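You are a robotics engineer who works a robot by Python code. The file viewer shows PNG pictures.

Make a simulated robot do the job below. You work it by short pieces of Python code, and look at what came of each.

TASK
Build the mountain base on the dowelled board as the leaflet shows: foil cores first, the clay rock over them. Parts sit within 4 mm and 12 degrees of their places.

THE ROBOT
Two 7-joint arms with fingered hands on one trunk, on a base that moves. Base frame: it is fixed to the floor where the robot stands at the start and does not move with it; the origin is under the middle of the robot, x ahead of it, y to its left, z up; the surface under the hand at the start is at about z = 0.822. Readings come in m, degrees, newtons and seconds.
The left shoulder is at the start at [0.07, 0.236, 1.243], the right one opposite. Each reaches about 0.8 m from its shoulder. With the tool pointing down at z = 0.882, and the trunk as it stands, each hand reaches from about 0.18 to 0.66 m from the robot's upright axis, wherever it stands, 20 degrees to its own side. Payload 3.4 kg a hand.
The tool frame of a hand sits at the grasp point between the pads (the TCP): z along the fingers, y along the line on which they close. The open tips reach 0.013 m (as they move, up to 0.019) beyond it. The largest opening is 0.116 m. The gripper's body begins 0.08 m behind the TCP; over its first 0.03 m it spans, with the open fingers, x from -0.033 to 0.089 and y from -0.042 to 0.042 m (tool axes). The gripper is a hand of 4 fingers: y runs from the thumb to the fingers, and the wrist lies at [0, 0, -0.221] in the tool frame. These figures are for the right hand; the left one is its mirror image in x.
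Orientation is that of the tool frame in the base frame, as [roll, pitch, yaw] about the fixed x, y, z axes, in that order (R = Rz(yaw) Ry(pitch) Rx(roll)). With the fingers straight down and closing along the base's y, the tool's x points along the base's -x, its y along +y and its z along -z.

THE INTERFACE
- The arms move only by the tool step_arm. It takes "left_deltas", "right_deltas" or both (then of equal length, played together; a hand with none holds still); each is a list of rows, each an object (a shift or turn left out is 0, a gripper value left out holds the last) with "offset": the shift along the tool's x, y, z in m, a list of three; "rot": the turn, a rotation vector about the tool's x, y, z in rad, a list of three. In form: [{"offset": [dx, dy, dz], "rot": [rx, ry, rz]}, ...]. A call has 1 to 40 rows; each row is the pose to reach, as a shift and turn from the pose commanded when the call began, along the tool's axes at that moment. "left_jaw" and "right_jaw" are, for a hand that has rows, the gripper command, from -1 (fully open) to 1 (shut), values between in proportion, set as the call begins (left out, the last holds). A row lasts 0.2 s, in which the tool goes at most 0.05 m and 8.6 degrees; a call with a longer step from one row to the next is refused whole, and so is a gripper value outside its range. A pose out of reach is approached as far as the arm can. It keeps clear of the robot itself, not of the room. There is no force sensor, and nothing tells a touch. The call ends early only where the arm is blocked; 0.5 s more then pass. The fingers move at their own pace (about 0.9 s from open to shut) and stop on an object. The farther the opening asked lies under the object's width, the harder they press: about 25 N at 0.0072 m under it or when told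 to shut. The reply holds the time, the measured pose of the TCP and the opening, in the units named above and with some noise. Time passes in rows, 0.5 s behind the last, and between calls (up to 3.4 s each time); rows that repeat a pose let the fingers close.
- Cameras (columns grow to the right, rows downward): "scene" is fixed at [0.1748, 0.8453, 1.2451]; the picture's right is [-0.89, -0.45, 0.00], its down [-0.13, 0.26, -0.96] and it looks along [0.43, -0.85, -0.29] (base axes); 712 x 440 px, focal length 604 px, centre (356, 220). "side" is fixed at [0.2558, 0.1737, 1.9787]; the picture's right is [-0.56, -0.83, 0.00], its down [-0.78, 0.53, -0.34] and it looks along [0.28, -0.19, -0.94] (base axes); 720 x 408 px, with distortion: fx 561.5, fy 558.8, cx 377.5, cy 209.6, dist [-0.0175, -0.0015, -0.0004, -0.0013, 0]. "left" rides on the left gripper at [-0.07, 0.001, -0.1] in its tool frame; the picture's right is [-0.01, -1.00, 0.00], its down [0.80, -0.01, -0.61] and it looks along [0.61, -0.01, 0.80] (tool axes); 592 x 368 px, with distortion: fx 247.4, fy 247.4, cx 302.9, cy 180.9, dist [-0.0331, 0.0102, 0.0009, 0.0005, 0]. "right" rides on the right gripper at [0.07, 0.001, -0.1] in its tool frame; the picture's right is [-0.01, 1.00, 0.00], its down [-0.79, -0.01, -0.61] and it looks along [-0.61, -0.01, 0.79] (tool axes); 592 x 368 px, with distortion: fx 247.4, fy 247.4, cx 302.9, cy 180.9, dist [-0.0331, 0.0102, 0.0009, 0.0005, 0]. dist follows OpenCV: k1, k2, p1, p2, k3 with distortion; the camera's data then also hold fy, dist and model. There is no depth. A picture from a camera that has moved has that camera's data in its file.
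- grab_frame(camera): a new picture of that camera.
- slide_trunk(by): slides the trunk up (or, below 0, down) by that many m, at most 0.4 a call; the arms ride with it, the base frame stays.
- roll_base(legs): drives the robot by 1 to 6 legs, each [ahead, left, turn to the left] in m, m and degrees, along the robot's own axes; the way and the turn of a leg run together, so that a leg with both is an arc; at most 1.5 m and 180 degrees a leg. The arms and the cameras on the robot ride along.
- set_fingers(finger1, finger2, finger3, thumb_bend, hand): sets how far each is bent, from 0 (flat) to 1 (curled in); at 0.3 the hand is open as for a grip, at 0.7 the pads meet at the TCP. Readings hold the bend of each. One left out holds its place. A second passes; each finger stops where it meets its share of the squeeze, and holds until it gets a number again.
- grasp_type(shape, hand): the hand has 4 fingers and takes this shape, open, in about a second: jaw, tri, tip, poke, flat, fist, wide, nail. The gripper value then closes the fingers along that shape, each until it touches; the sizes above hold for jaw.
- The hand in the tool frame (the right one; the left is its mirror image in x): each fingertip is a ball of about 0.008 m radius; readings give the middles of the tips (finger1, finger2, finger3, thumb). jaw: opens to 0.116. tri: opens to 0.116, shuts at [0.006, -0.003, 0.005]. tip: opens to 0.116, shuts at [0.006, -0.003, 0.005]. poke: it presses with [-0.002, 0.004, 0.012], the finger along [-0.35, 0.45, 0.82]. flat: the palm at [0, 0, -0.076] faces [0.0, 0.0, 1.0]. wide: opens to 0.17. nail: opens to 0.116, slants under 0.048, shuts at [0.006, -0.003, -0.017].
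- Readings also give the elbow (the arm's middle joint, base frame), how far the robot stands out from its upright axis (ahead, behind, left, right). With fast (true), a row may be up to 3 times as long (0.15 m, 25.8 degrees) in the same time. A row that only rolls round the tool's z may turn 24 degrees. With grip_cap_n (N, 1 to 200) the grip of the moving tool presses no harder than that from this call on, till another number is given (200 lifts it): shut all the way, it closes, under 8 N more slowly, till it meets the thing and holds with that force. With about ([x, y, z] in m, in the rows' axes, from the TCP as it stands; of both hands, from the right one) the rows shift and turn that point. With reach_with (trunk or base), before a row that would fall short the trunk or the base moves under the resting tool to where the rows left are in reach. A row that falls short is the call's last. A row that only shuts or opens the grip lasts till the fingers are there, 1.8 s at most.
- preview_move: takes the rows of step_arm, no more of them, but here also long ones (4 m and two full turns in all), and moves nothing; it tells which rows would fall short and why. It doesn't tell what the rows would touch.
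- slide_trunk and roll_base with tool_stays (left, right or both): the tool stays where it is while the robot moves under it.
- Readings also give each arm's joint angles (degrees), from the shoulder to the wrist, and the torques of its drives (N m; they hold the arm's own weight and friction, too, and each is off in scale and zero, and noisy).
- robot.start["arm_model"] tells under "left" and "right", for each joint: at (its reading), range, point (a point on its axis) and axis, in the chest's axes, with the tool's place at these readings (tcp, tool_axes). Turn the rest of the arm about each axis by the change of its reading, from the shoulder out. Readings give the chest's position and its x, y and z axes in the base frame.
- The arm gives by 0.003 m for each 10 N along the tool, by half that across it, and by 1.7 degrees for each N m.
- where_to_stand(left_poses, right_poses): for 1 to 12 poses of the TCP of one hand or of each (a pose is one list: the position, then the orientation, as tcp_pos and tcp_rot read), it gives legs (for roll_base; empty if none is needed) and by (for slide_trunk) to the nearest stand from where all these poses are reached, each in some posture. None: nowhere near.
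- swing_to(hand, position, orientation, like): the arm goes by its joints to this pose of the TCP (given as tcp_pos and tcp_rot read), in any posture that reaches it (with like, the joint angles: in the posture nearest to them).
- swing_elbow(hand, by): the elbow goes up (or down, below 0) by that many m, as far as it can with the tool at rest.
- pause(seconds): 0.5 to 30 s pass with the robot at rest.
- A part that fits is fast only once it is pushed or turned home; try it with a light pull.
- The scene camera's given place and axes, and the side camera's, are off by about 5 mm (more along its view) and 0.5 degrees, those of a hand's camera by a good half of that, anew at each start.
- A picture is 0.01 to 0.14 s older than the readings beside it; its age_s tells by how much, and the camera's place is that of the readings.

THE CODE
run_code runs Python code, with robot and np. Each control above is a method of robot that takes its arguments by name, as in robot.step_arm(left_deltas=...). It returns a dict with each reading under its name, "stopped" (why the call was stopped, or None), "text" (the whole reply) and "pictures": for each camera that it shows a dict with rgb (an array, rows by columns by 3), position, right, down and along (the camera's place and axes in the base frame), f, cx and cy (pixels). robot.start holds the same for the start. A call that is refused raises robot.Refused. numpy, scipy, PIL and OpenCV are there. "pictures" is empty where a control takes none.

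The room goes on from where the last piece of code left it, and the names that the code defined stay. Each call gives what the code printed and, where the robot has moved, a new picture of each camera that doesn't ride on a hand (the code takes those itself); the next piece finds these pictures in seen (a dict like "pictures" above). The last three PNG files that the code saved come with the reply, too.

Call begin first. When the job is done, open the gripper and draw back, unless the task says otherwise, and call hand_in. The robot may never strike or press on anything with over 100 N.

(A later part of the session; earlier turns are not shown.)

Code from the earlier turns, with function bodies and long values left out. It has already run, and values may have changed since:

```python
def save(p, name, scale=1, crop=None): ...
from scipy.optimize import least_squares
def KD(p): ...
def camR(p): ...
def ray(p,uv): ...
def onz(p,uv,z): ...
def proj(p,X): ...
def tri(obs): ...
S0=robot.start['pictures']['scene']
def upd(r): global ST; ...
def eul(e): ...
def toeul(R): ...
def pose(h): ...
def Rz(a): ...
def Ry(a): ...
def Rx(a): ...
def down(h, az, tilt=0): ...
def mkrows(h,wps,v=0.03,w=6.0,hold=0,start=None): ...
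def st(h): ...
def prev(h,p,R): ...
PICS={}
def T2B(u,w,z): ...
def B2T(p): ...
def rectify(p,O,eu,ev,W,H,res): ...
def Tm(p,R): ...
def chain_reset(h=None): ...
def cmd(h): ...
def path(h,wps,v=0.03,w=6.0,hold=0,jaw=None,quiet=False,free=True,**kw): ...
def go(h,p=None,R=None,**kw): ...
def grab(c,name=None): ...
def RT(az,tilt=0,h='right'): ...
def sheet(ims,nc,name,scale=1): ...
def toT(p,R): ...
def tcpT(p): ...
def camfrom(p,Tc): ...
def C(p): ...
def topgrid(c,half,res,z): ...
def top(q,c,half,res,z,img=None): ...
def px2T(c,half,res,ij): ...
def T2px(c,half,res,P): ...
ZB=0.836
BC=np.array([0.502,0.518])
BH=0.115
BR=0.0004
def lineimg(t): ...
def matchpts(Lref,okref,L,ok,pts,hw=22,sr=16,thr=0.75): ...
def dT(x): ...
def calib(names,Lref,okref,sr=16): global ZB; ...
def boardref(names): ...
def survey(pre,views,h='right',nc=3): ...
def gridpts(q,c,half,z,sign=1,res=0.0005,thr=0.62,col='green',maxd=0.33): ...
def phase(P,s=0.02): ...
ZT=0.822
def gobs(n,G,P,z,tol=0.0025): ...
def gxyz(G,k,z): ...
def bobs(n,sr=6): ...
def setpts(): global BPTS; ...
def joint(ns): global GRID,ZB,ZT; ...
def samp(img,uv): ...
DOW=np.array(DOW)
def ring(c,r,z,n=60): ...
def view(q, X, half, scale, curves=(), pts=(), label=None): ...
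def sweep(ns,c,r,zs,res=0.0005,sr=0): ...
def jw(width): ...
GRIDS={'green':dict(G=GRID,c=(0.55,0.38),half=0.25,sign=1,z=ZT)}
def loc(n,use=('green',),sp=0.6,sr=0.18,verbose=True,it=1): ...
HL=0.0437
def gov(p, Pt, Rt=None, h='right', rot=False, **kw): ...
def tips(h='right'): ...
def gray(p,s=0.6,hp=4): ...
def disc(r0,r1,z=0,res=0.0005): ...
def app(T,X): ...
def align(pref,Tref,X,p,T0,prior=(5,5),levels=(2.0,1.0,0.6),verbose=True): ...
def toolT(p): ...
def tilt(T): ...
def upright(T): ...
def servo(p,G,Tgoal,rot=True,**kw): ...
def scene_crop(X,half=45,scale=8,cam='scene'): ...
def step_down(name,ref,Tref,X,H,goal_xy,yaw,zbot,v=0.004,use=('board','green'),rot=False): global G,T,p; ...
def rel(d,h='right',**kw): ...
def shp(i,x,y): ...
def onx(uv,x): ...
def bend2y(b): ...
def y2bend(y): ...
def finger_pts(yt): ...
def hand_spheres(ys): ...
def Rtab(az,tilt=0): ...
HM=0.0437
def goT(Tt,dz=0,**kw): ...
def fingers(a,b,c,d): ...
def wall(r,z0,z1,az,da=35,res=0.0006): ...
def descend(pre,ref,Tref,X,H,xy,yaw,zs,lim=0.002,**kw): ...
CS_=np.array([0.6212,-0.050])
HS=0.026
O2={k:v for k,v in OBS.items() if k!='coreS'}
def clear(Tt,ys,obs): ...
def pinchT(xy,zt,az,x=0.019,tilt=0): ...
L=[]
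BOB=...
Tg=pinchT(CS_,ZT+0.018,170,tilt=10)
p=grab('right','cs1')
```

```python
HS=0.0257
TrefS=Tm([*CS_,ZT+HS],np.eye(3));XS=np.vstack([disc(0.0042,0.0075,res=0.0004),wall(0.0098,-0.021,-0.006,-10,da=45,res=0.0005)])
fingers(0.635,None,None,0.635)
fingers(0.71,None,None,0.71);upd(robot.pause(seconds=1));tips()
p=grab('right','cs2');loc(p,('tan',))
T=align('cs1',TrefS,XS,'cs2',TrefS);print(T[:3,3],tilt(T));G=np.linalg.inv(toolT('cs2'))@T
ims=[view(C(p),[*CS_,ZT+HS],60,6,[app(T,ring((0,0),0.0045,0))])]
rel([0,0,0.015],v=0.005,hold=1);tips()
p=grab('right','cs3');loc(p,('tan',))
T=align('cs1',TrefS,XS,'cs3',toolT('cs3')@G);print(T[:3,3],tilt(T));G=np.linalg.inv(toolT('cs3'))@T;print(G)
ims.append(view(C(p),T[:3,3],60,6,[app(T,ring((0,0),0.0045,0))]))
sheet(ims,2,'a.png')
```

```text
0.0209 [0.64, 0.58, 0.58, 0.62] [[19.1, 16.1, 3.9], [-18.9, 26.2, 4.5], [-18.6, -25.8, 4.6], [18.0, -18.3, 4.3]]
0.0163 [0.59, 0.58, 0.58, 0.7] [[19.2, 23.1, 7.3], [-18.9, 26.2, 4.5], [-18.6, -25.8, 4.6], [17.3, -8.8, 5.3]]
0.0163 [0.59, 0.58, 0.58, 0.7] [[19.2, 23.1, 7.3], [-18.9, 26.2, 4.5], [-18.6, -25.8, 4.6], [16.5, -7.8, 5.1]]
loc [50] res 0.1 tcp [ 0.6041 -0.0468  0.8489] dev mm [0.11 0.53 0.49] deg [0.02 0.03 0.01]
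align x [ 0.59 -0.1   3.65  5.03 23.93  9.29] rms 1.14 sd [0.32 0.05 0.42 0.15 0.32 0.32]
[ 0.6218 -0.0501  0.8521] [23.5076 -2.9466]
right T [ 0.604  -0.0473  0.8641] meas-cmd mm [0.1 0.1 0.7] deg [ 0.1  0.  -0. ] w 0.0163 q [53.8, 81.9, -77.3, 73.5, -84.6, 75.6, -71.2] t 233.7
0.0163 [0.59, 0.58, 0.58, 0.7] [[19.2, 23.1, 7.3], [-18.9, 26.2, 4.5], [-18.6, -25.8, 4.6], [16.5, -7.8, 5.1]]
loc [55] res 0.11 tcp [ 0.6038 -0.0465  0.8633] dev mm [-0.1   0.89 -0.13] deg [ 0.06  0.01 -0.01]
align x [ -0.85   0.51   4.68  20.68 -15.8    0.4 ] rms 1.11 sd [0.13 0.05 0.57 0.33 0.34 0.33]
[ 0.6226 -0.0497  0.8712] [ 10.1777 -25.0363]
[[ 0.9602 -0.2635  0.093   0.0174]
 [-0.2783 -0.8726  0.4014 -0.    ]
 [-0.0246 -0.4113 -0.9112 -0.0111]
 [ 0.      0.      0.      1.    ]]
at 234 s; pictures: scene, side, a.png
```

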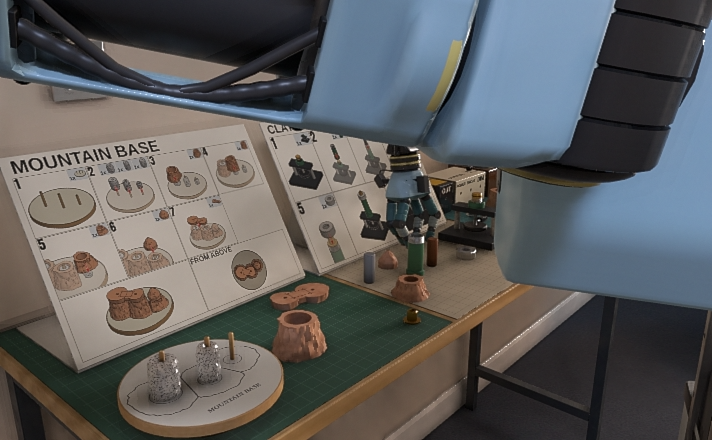

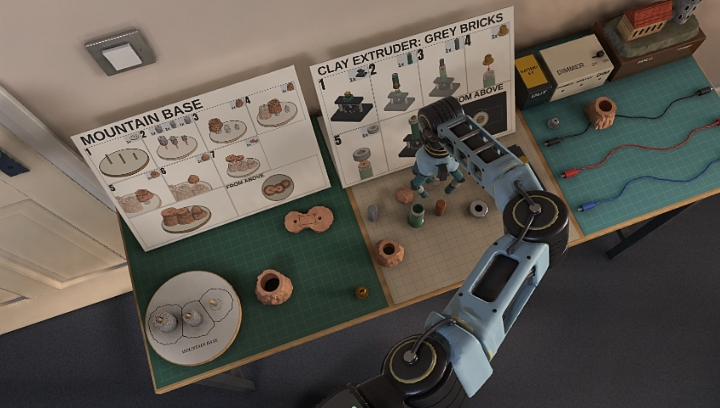

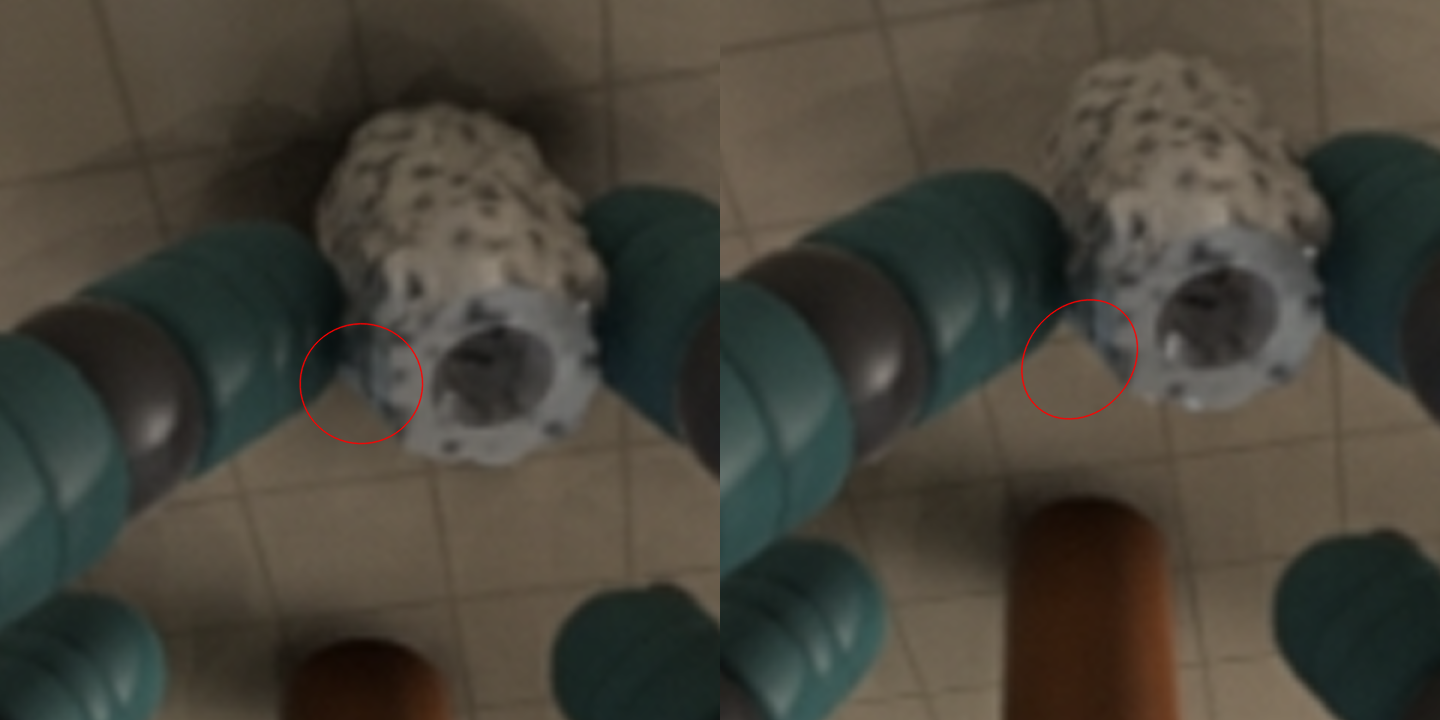

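```python
q=C('cs3');c=proj(q,T[:3,3]);uv=c+(np.array([1219-720,318])-360)/6
P0=onz(q,uv,ZT+HS+0.0135);print(P0)
best=[]
import io,contextlib
def score(pref,Tref,X,p,T):
    a=samp(gray(C(pref)),proj(C(pref),app(Tref,X)));b=samp(gray(C(p)),proj(C(p),app(T,X)));return np.corrcoef(a,b)[0,1]
for rx in (0,8,16,24):
  for ry in (-8,0,8):
    for rz in (-10,0,10):
        T1=align('cs1',TrefS,XS,'cs3',Tm(P0,Rz(-10)@Rx(rx)@Ry(ry)@Rz(10+rz)),verbose=False,levels=(1.4,0.9,0.6))
        best.append((score('cs1',TrefS,XS,'cs3',T1),T1))
best.sort(key=lambda a:-a[0])
for s,T1 in best[:6]: print(round(s,3),T1[:3,3],tilt(T1),upright(T1))
T=best[0][1];G=np.linalg.inv(toolT('cs3'))@T;print(G)
save(view(q,T[:3,3],60,7,[app(T,ring((0,0),0.0045,0)),app(T,ring((0,0),0.0085,0)),app(T,ring((0,0),0.0085,-HS))]),'a.png')
```

```text
[ 0.6172 -0.0598  0.862 ]
0.798 [ 0.618 -0.06   0.863] [-0.5752 -8.5538] 4.87696810670548
0.798 [ 0.618 -0.06   0.863] [-0.5783 -8.5544] 4.876789414680293
0.798 [ 0.618 -0.06   0.863] [-0.5739 -8.5498] 4.880299580513286
0.798 [ 0.618 -0.06   0.863] [-0.5737 -8.5417] 4.887724450321722
0.798 [ 0.618 -0.06   0.863] [-0.5865 -8.555 ] 4.875354759005506
0.798 [ 0.618 -0.06   0.863] [-0.5888 -8.5566] 4.873555539002406
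[[ 0.949  -0.2739 -0.1559  0.0161]
 [-0.2514 -0.9562  0.1499  0.0109]
 [-0.1901 -0.1031 -0.9763 -0.0025]
 [ 0.      0.      0.      1.    ]]
at 234 s; pictures: a.png
```

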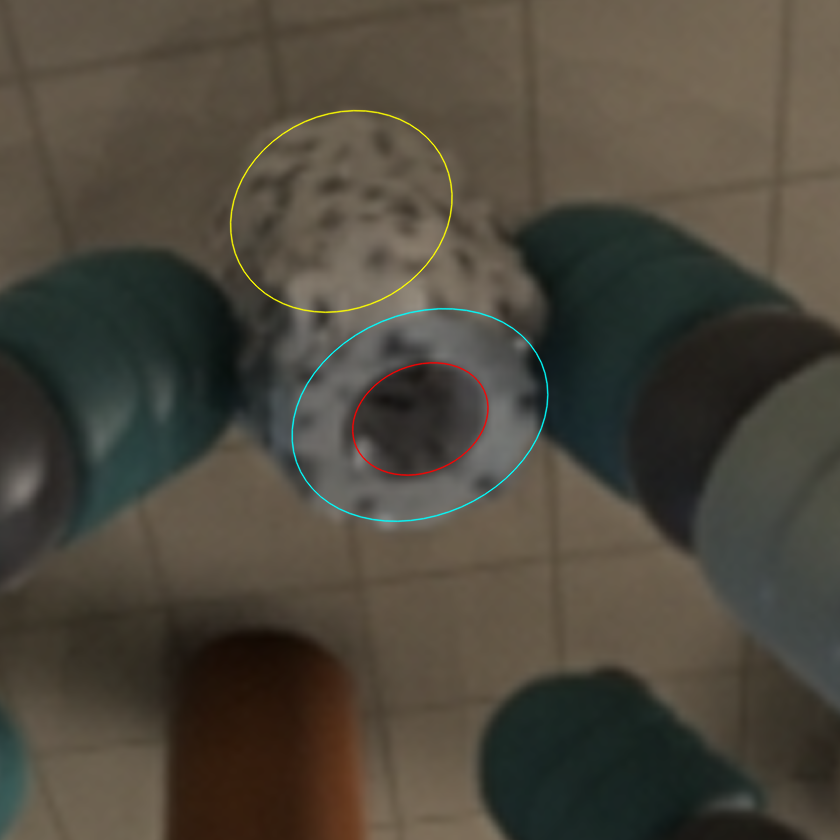

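```python
rel([0,0,0.135],v=0.012,hold=1);tips()
p=grab('right','cs4');loc(p,('tan',))
T=align('cs1',TrefS,XS,'cs4',toolT('cs4')@G);print(score('cs1',TrefS,XS,'cs4',T),T[:3,3],tilt(T));G=np.linalg.inv(toolT('cs4'))@T
for yaw in range(-150,130,15):
    Tt=Tm([*DOW[2],ZB+HS],Rz(yaw))@np.linalg.inv(G)
    az=np.degrees(np.arctan2(-Tt[1,0],-Tt[0,0]))%360
    print(yaw,round(az),clear(Tt,[0.032,0.026,0.026,0.02],BOB),round((app(Tt,hand_spheres([0.032,0.026,0.026,0.02])[:,:3])[:,2].min()-0.008-ZB)*1e3))
save(view(C(p),T[:3,3],60,7,[app(T,ring((0,0),0.0045,0)),app(T,ring((0,0),0.0085,0)),app(T,ring((0,0),0.0085,-HS))]),'a.png')
```

```text
right T [ 0.6046 -0.0474  0.9993] meas-cmd mm [ 0.6 -0.1  0.8] deg [ 0.1  0.  -0. ] w 0.0163 q [63.1, 89.8, -66.4, 82.4, -86.1, 95.8, -68.0] t 236.6
0.0163 [0.59, 0.58, 0.58, 0.7] [[19.2, 23.1, 7.3], [-18.9, 26.2, 4.5], [-18.6, -25.8, 4.6], [16.5, -7.8, 5.1]]
loc [53] res 0.06 tcp [ 0.6036 -0.0474  0.9988] dev mm [-0.39 -0.07  0.26] deg [ 0.05  0.02 -0.05]
align x [-0.57 -0.19 -0.84  0.05 -0.41  0.68] rms 0.69 sd [0.15 0.03 0.2  0.2  0.21 0.29]
0.7515621915817613 [ 0.6173 -0.0611  0.9976] [-0.971  -8.6262]
-150 13 {'coreL': 36, 'dL': 45, 'coreM': -6, 'dM': -4, 'leaflet': 123} 6
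-135 28 {'coreL': 29, 'dL': 38, 'coreM': -2, 'dM': 4, 'leaflet': 118} 6
-120 43 {'coreL': 28, 'dL': 36, 'coreM': -1, 'dM': 0, 'leaflet': 110} 6
-105 58 {'coreL': 30, 'dL': 41, 'coreM': -8, 'dM': -8, 'leaflet': 106} 6
-90 73 {'coreL': 34, 'dL': 48, 'coreM': -13, 'dM': -6, 'leaflet': 106} 6
-75 88 {'coreL': 38, 'dL': 52, 'coreM': -11, 'dM': -1, 'leaflet': 110} 6
-60 103 {'coreL': 38, 'dL': 52, 'coreM': -5, 'dM': 6, 'leaflet': 111} 6
-45 118 {'coreL': 27, 'dL': 42, 'coreM': 5, 'dM': 16, 'leaflet': 115} 6
-30 133 {'coreL': 14, 'dL': 28, 'coreM': -4, 'dM': 7, 'leaflet': 122} 6
-15 148 {'coreL': -1, 'dL': 12, 'coreM': -16, 'dM': -6, 'leaflet': 123} 6
0 163 {'coreL': -4, 'dL': 7, 'coreM': -15, 'dM': -4, 'leaflet': 121} 6
15 178 {'coreL': 5, 'dL': 19, 'coreM': -6, 'dM': 4, 'leaflet': 125} 6
30 193 {'coreL': 2, 'dL': 17, 'coreM': -15, 'dM': -4, 'leaflet': 133} 6
45 208 {'coreL': 12, 'dL': 26, 'coreM': -20, 'dM': -9, 'leaflet': 144} 6
60 223 {'coreL': 27, 'dL': 40, 'coreM': -8, 'dM': 3, 'leaflet': 147} 6
75 238 {'coreL': 43, 'dL': 40, 'coreM': 4, 'dM': 15, 'leaflet': 143} 6
90 253 {'coreL': 46, 'dL': 36, 'coreM': 15, 'dM': 25, 'leaflet': 142} 6
105 268 {'coreL': 47, 'dL': 40, 'coreM': 24, 'dM': 34, 'leaflet': 142} 6
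120 283 {'coreL': 53, 'dL': 50, 'coreM': 30, 'dM': 36, 'leaflet': 142} 6
at 237 s; pictures: scene, side, a.png
```

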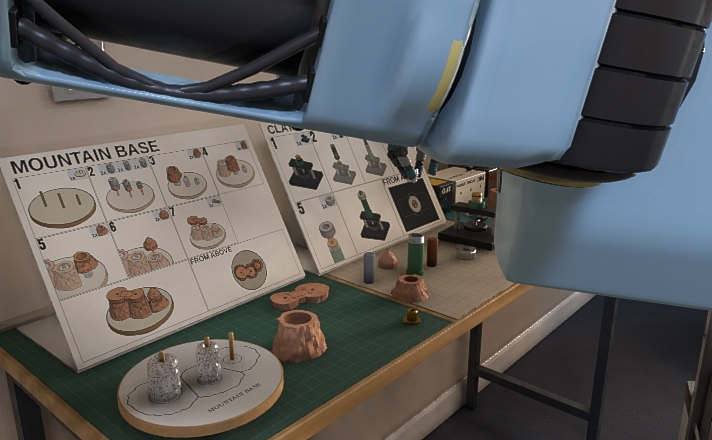

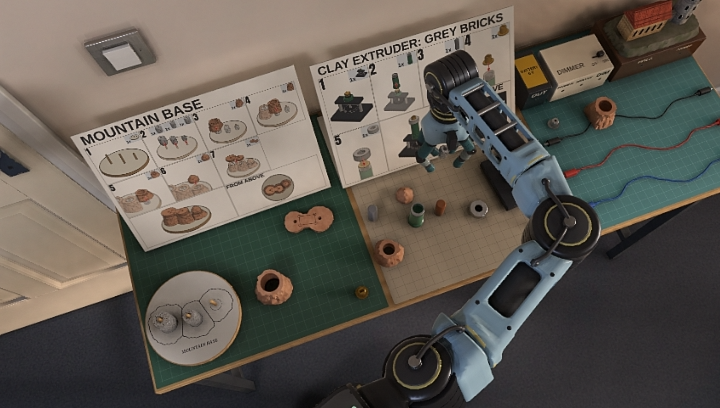

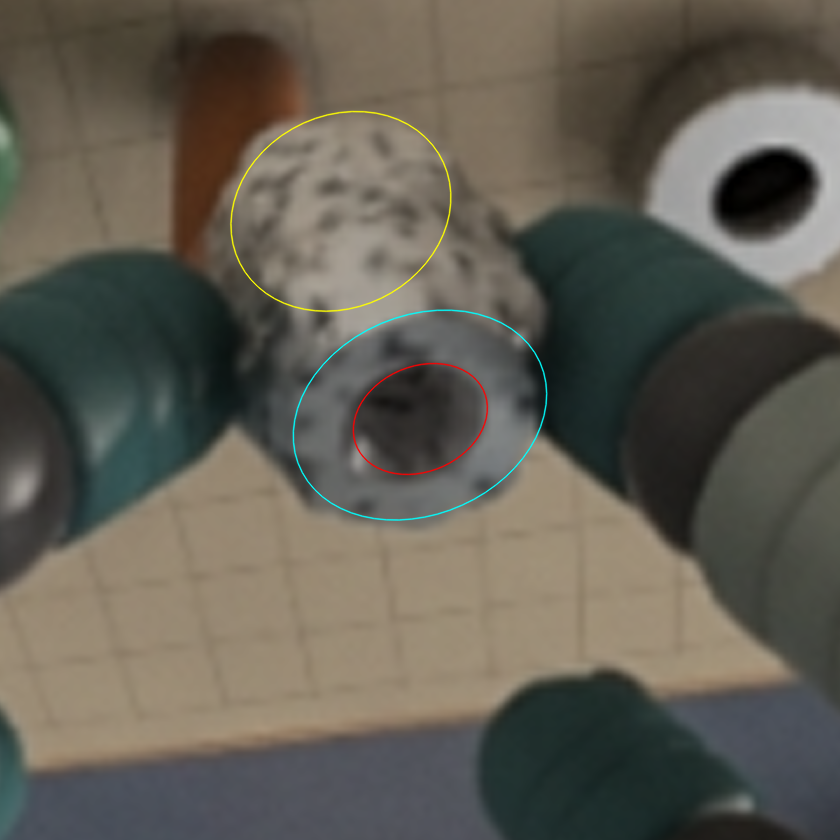

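```python
yawS=110
Tt=Tm([*DOW[2],ZB+0.038+HS+0.012],Rz(yawS))@np.linalg.inv(G);print(Tt)
go('right',T2B(0.53,0.25,1.02),RT(215,10),v=0.025,w=5)
goT(Tt,0.06,v=0.02,w=5)
goT(Tt,0.0,v=0.01,hold=1);tips()
p=grab('right','cs5');loc(p,('board','green'))
T=align('cs1',TrefS,XS,'cs5',toolT('cs5')@G);print(score('cs1',TrefS,XS,'cs5',T));G5=np.linalg.inv(toolT('cs5'))@T;print(G5)
print('top',T[:3,3],'tilt',tilt(T),'bottom-dowel mm',(app(T,[0,0,-HS])-[*DOW[2],ZB+0.038])*1e3)
save(p,'b.png',2)
# scene camera calibration from the start picture
PICS['S0']=dict(S0);T0=toT(np.array(S0['position']),camR(S0))
Xs=np.array([[*DOW[0],ZB],[*DOW[1],ZB],[*DOW[2],ZB]]);uvs=np.array([[165.2,394.5],[209.3,378.3],[232,358.7]])
s=least_squares(lambda d:np.r_[d[:3]/5,d[3:]/0.5,(proj(camfrom(S0,T0@dT(d)),Xs)-uvs).ravel()/0.5],np.zeros(6));print(s.x)
PICS['S0']['Tc']=T0@dT(s.x)
for it in range(2):
    ks,uv=bobs('S0',sr=12);X=np.array([[*px2T(BC,BH,BR,BPTS[k]),ZB] for k in ks]).reshape(-1,3)
    g=GRIDS['green'];P=gridpts(C('S0'),g['c'],g['half'],ZT,thr=0.6,maxd=1.2);k,uv2=gobs('S0',g['G'],P,ZT,0.004)
    XX=np.vstack([X,gxyz(g['G'],k,ZT)]);UU=np.vstack([uv,uv2])
    s=least_squares(lambda d:np.r_[d[:3]/5,d[3:]/0.5,(proj(camfrom(S0,T0@dT(d)),XX)-UU).ravel()/0.3],s.x,loss='soft_l1');print(len(X),len(k),s.x,np.median(np.abs(s.fun[6:]))*0.3)
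    PICS['S0']['Tc']=T0@dT(s.x)
SC=PICS['S0']['Tc']
def sgrab():
    s=grab('scene');s['Tc']=SC;return C(s)
def dowl(k,hh): return np.array([[*DOW[k],ZB],[*DOW[k],ZB+hh]])
sc=sgrab()
a=view(sc,[*DOW[2],ZB+0.045],35,10,[app(T,ring((0,0),0.0085,-HS)),app(T,np.array([[0,0,0],[0,0,-HS]])),dowl(2,0.038),ring(DOW[2],0.0113,ZB)])
b=view(sc,[*DOW[2],ZB+0.045],35,10)
sheet([a,b],2,'a.png')
```

```text
[[-0.0549  0.985   0.1633  0.5026]
 [ 0.9852  0.0801 -0.1516  0.4465]
 [-0.1624  0.1526 -0.9748  0.9321]
 [ 0.      0.      0.      1.    ]]
right T [0.5284 0.2499 1.0201] meas-cmd mm [-1.5 -0.   0.1] deg [ 0.2  0.1 -0.1] w 0.0163 q [70.1, 61.0, -67.2, 115.0, -90.3, 106.6, -52.3] t 240.5
right T [0.5027 0.449  0.9913] meas-cmd mm [ 0.1  2.4 -0.7] deg [ 0.1 -0.1  0. ] w 0.0163 q [85.0, 21.9, -89.9, 102.9, -102.9, 99.6, -84.1] t 244.3
right T [0.5025 0.4473 0.9306] meas-cmd mm [-0.2  0.7 -1.3] deg [-0. -0.  0.] w 0.0163 q [80.0, 21.2, -94.8, 100.6, -108.8, 93.7, -83.8] t 246.1
0.0163 [0.59, 0.58, 0.58, 0.7] [[19.2, 23.1, 7.3], [-18.9, 26.2, 4.5], [-18.6, -25.8, 4.6], [16.5, -7.8, 5.1]]
loc [17, 35] res 0.07 tcp [0.5024 0.4468 0.932 ] dev mm [-0.31  0.29  0.16] deg [-0.09 -0.1  -0.  ]
align x [ 0.76  0.13  0.86 -0.18  0.7  -0.89] rms 0.73 sd [0.19 0.03 0.26 0.2  0.23 0.3 ]
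0.7291131021797007
[[ 0.9508 -0.2702 -0.1517  0.0163]
 [-0.2487 -0.9574  0.1465  0.0109]
 [-0.1848 -0.1016 -0.9775 -0.0025]
 [ 0.      0.      0.      1.    ]]
top [0.5118 0.4642 0.9335] tilt [-0.5025  0.7073] bottom-dowel mm [-0.4364  0.6884 12.7961]
[-0.5558  0.7796 -1.6686 -0.29    0.0774  0.1851]
36 134 [-4.2876 -0.3615 -7.1968 -0.3019  0.4345  0.1083] 0.04575596397532422
38 132 [-4.2209 -0.3716 -7.1603 -0.3033  0.4301  0.1106] 0.04415301254360316
at 246 s; pictures: scene, side, b.png, a.png
```

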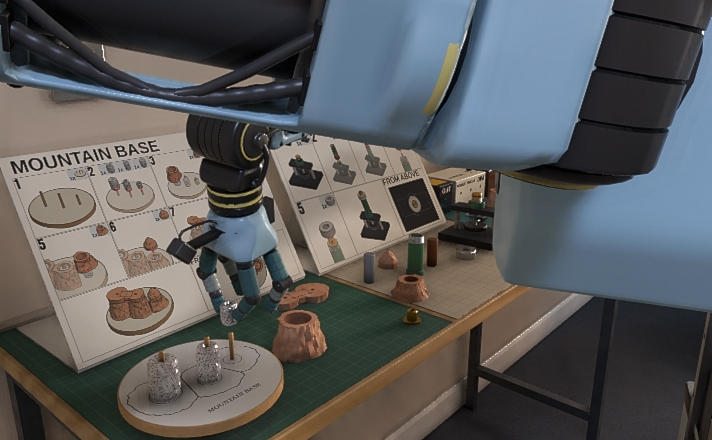

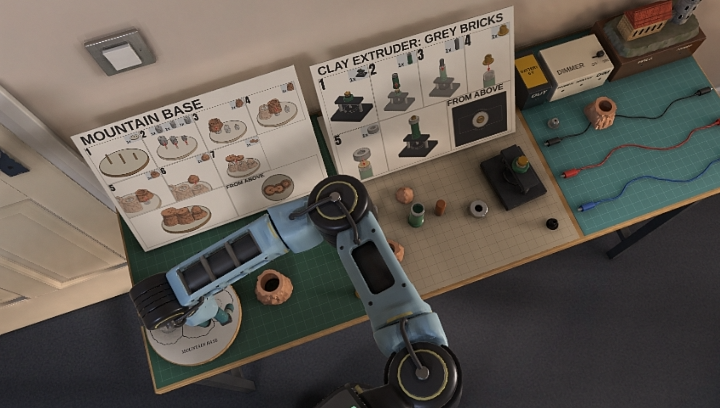

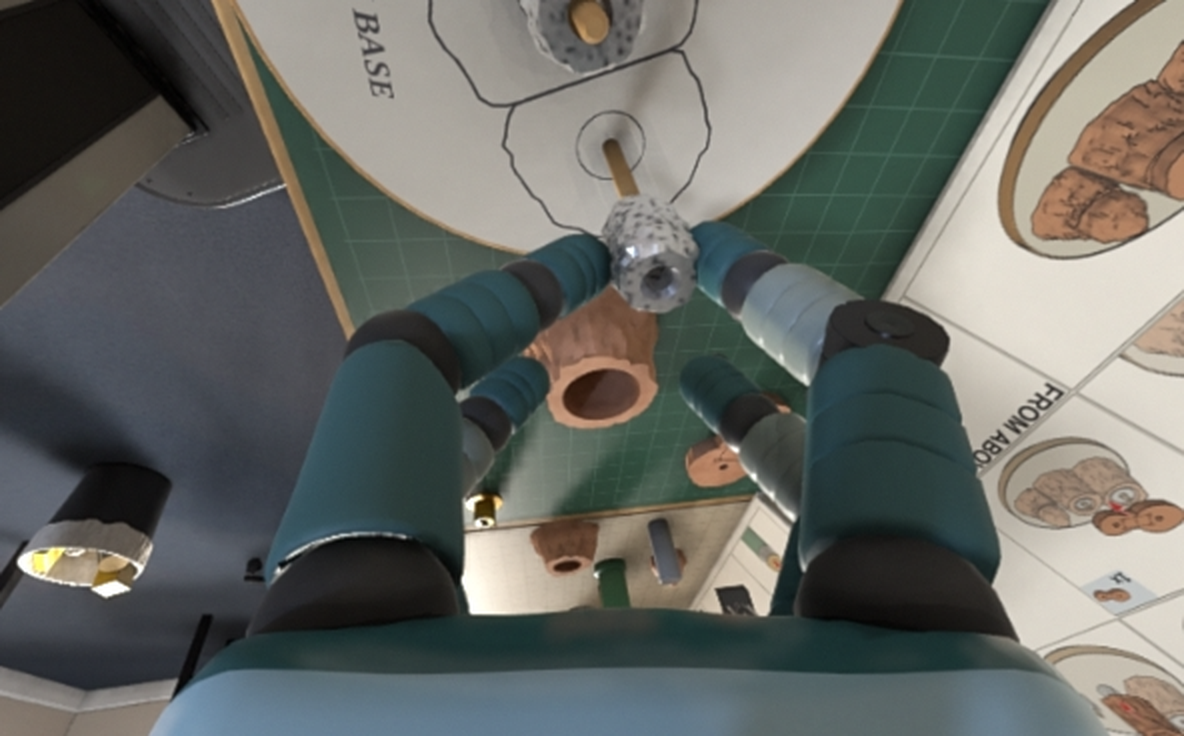

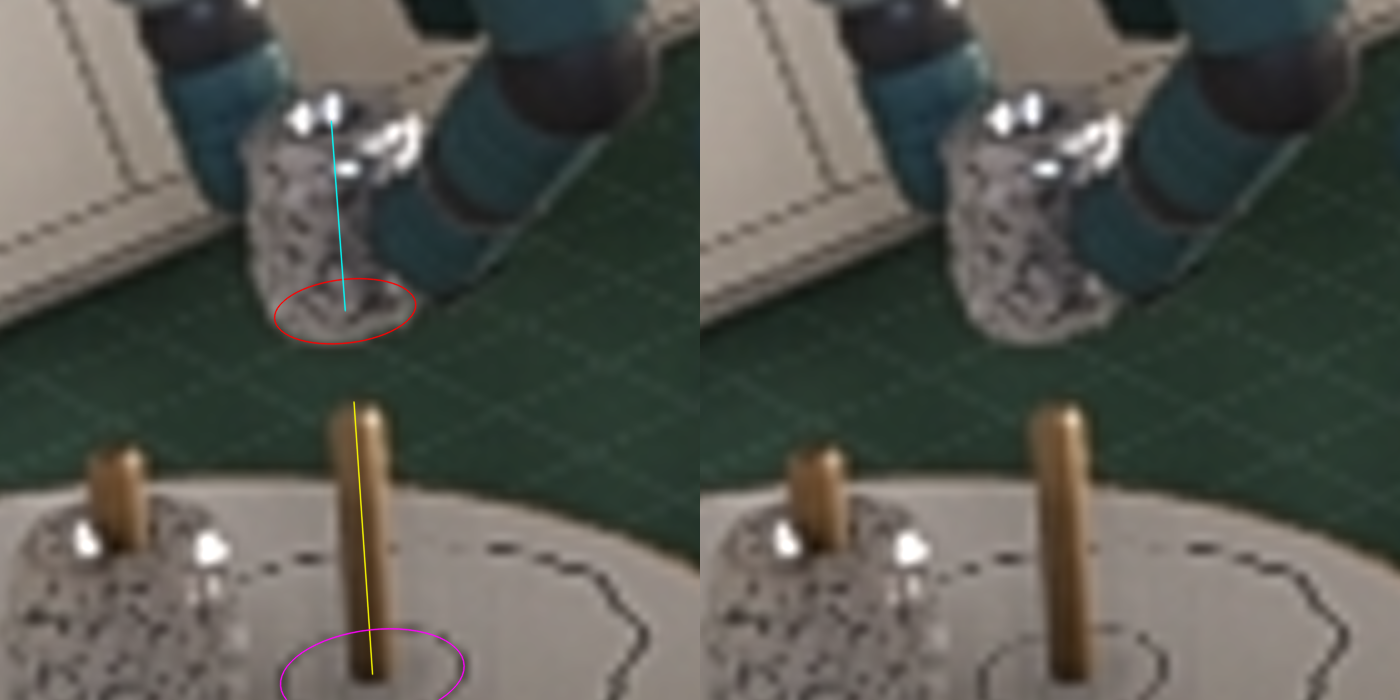

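```python
G=G5.copy();TrefS5=T.copy()
ims=descend('csd','cs5',TrefS5,XS,HS,DOW[2]+[-0.0001,-0.0002],yawS,[0.044,0.040,0.034,0.027,0.016])
sc=sgrab();ims.append(view(sc,[*DOW[2],ZB+0.03],52,5.5))
sheet(ims,3,'a.png')
```

```text
right T [0.5023 0.4458 0.9261] meas-cmd mm [-0.7  0.3  0.9] deg [ 0.1 -0.1 -0.1] w 0.0163 q [79.5, 21.4, -95.4, 100.3, -109.4, 93.0, -84.0] t 247.1
loc [16, 33] res 0.07 tcp [0.5038 0.4453 0.9254] dev mm [ 0.71 -0.28  0.27] deg [-0.08 -0.14 -0.  ]
align x [-0.04  0.   -0.05  0.01 -0.1  -0.05] rms 0.11 sd [0.14 0.02 0.19 0.14 0.17 0.21]
  slip mm [-0.   0.   0.1] tilt [-0.5  0.6] yaw 109.0 bottom mm [ 1.1 -0.7 44.2]
right T [0.5022 0.4463 0.9212] meas-cmd mm [0.1 0.3 0.2] deg [-0.  -0.1  0. ] w 0.0163 q [79.1, 21.2, -95.7, 100.1, -109.9, 92.6, -83.9] t 248.0
loc [17, 30] res 0.05 tcp [0.503  0.4458 0.9211] dev mm [ 0.85 -0.26  0.13] deg [-0.1  -0.07  0.02]
align x [-0.    0.01 -0.   -0.07  0.03  0.05] rms 0.16 sd [0.14 0.02 0.19 0.15 0.17 0.22]
  slip mm [-0. -0.  0.] tilt [-0.5  0.6] yaw 109.1 bottom mm [ 0.3 -0.2 39.8]
right T [0.5019 0.4459 0.9147] meas-cmd mm [ 0.1 -0.1 -0.4] deg [-0.  0.  0.] w 0.0163 q [78.6, 21.0, -96.2, 99.7, -110.4, 92.0, -83.7] t 248.9
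loc [16, 29] res 0.06 tcp [0.5021 0.4461 0.9153] dev mm [0.28 0.07 0.15] deg [-0.1  -0.09  0.  ]
align x [-0.16 -0.02 -0.22  0.06 -0.1  -0.09] rms 0.21 sd [0.15 0.03 0.21 0.16 0.18 0.24]
  slip mm [-0.1  0.   0.3] tilt [-0.4  0.5] yaw 109.0 bottom mm [-0.6  0.  33.8]
right T [0.5029 0.4462 0.9089] meas-cmd mm [0.4 0.2 0.5] deg [-0.1 -0.1 -0.1] w 0.0163 q [78.1, 20.9, -96.7, 99.2, -111.0, 91.3, -83.9] t 249.6
loc [15, 25] res 0.07 tcp [0.5033 0.4456 0.9091] dev mm [ 0.81 -0.45  0.63] deg [-0.09 -0.08 -0.01]
align x [-0.2  -0.1  -0.23 -0.05 -0.14  0.08] rms 0.27 sd [0.16 0.03 0.23 0.17 0.19 0.27]
  slip mm [-0.1  0.1  0.3] tilt [-0.5  0.4] yaw 109.1 bottom mm [ 0.8 -0.6 27.3]
right T [0.5025 0.4462 0.8978] meas-cmd mm [ 0.5 -0.4  0.6] deg [-0.1  0.  -0.1] w 0.0163 q [77.0, 20.4, -97.5, 98.1, -112.0, 90.2, -83.9] t 250.6
loc [15, 23] res 0.07 tcp [0.5027 0.4464 0.8973] dev mm [ 0.81 -0.18  0.11] deg [-0.1  -0.06 -0.03]
align x [-0.38 -0.4  -0.13  0.49 -0.02 -0.14] rms 0.31 sd [0.16 0.03 0.22 0.17 0.2  0.27]
  slip mm [-0.2  0.5  0.2] tilt [0.  0.5] yaw 108.9 bottom mm [ 0.6 -0.1 15.4]
at 251 s; pictures: scene, side, a.png
```

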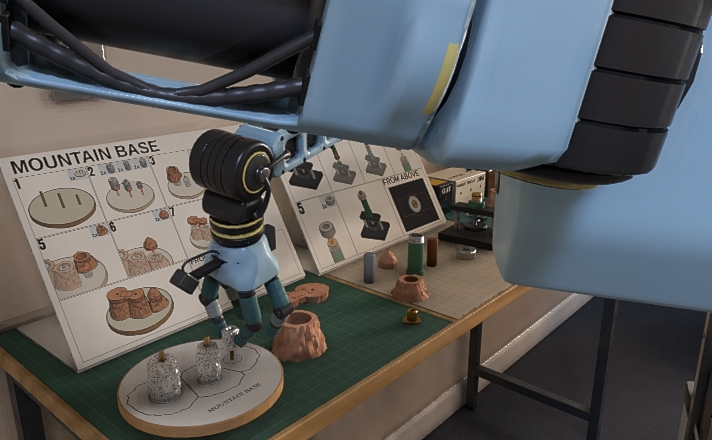

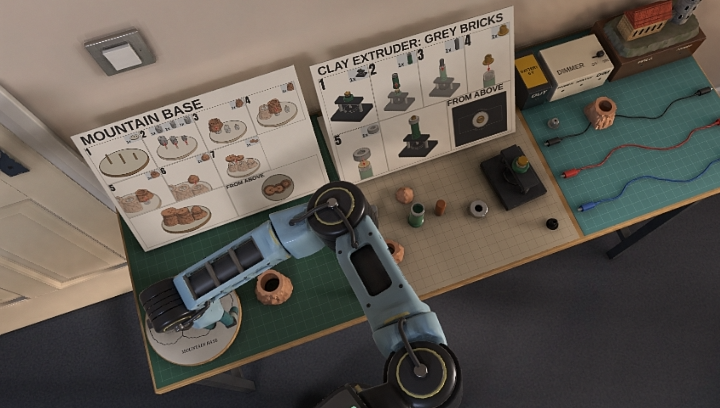

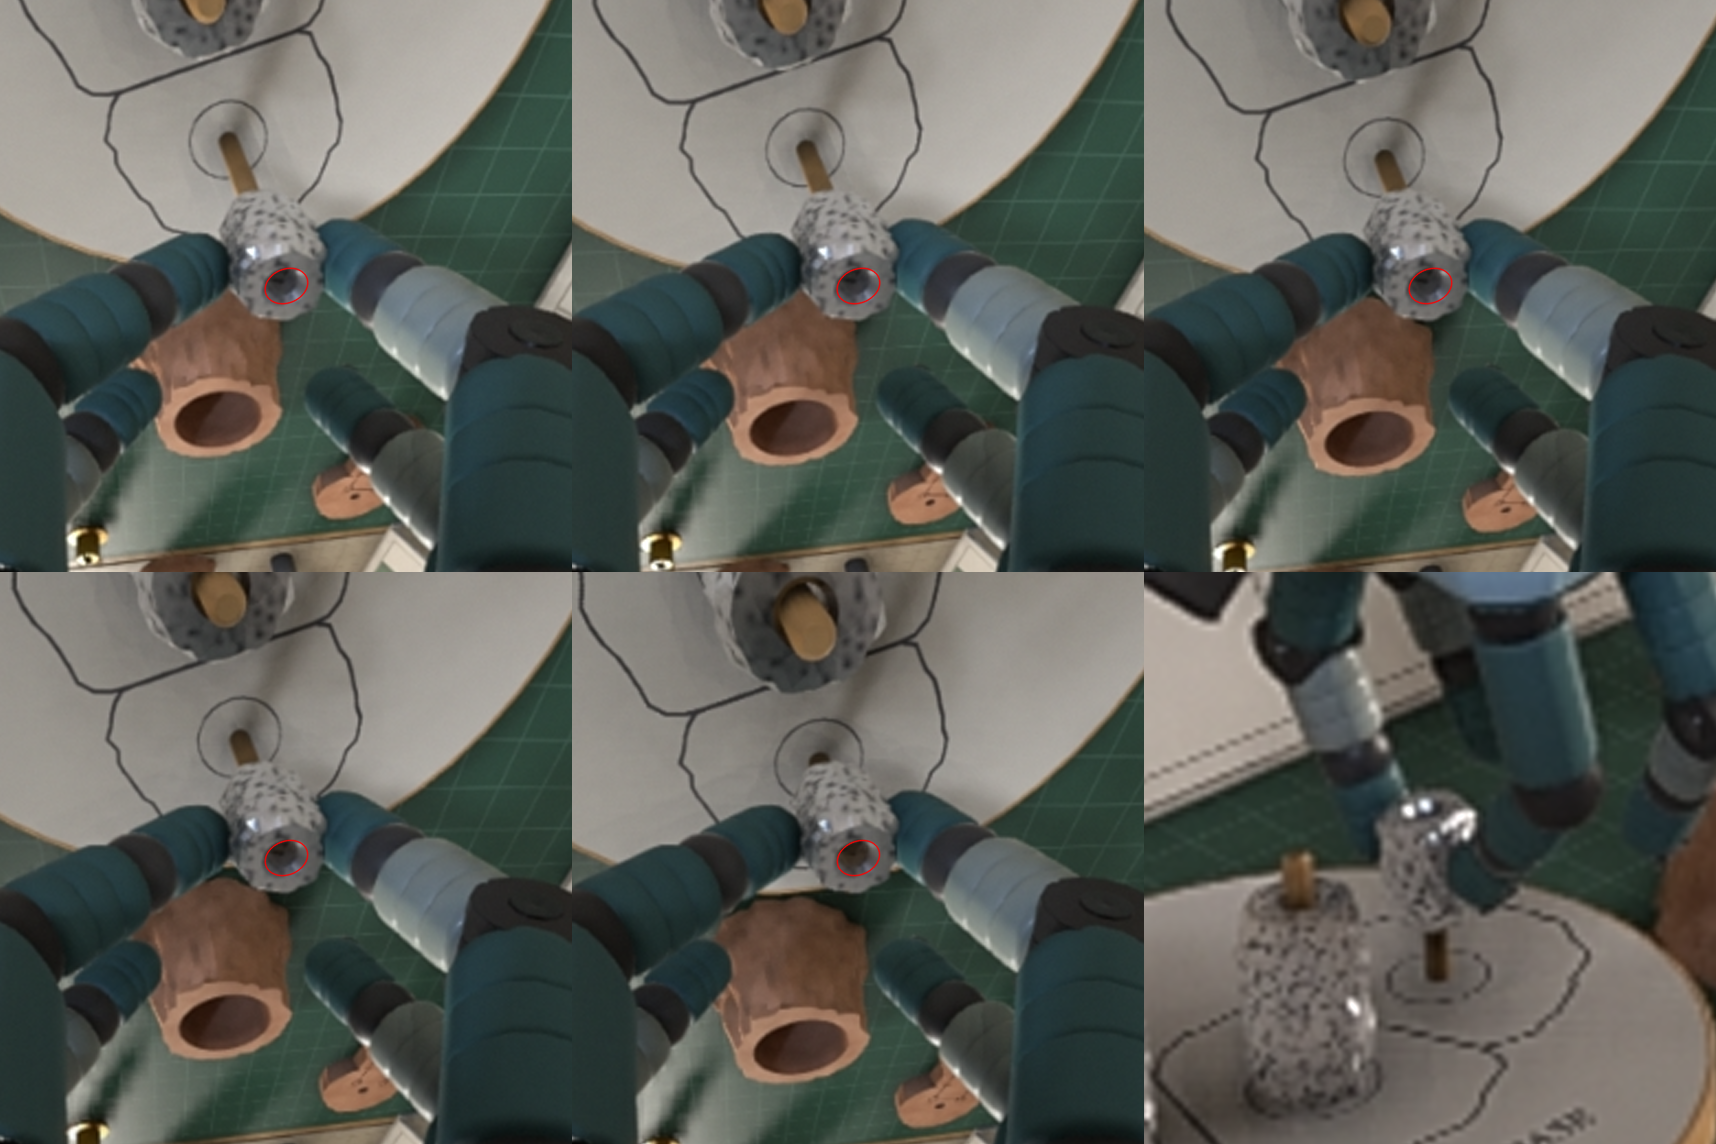

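```python
rel([-0.0004,0,-0.015],v=0.004,hold=1)
sc=sgrab();ims=[view(sc,[*DOW[2],ZB+0.03],52,5.5)]
fingers(0.50,None,None,0.60);upd(robot.pause(seconds=0.5));tips()
p=grab('right','cs6');loc(p,('board','green'));ims.append(view(C(p),[*DOW[2],ZB+HS],130,2.2,[ring(DOW[2],0.0045,ZB+HS),ring(DOW[2],0.0085,ZB+HS)]))
rel([0,0,0.08],v=0.01)
go('right',T2B(0.50,0.47,0.97),RT(180),jaw=-1,w=8,hold=1)
p=grab('right','c3');loc(p,('board','green'))
cs=[ring(DOW[0],0.015,ZB+HL),ring(DOW[1],0.011,ZB+HM),ring(DOW[2],0.0085,ZB+HS)]
ims.append(view(C(p),[*DOW[1],ZB+0.03],130,2.2,cs))
sc=sgrab();ims.append(view(sc,[*DOW[1],ZB+0.03],65,4.4,cs))
sheet(ims,2,'a.png')
ns=['g0','g1','g2','g5','g6','g7','g8','g9','b7','b8','b9','b5']
sheet([top(C(n),(0.515,0.352),0.06,0.0003,ZT) for n in ns],4,'b.png')
```

```text
right T [0.5025 0.447  0.8813] meas-cmd mm [ 0.9  0.4 -0.9] deg [-0.1 -0.1 -0. ] w 0.0164 q [75.8, 19.9, -98.7, 96.8, -113.3, 88.7, -84.0] t 251.8
0.045 [0.49, 0.58, 0.58, 0.59] [[19.1, 38.4, 5.6], [-18.9, 26.2, 4.5], [-18.6, -25.8, 4.6], [18.8, -22.7, 4.1]]
0.0449 [0.5, 0.58, 0.58, 0.59] [[18.9, 37.7, 5.2], [-18.9, 26.2, 4.5], [-18.6, -25.8, 4.6], [18.8, -22.7, 4.1]]
loc [13, 24] res 0.1 tcp [0.5023 0.4466 0.8823] dev mm [ 0.64 -0.02  0.13] deg [-0.11 -0.1   0.02]
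right T [0.5013 0.4465 0.9615] meas-cmd mm [-0.3 -0.2 -0.5] deg [ 0.  -0.1  0.1] w 0.0448 q [82.8, 21.9, -92.6, 102.5, -105.6, 96.5, -83.6] t 255.8
right T [0.5007 0.4683 0.9697] meas-cmd mm [ 0.7 -1.7 -0.3] deg [-0.1 -0.  -0. ] w 0.1148 q [75.3, 23.8, -81.3, 98.8, -103.1, 94.6, 3.0] t 258.8
loc [35, 37] res 0.08 tcp [0.5005 0.4695 0.9702] dev mm [ 0.46 -0.51  0.19] deg [-0.05  0.04 -0.06]
at 259 s; pictures: scene, side, a.png, b.png
```

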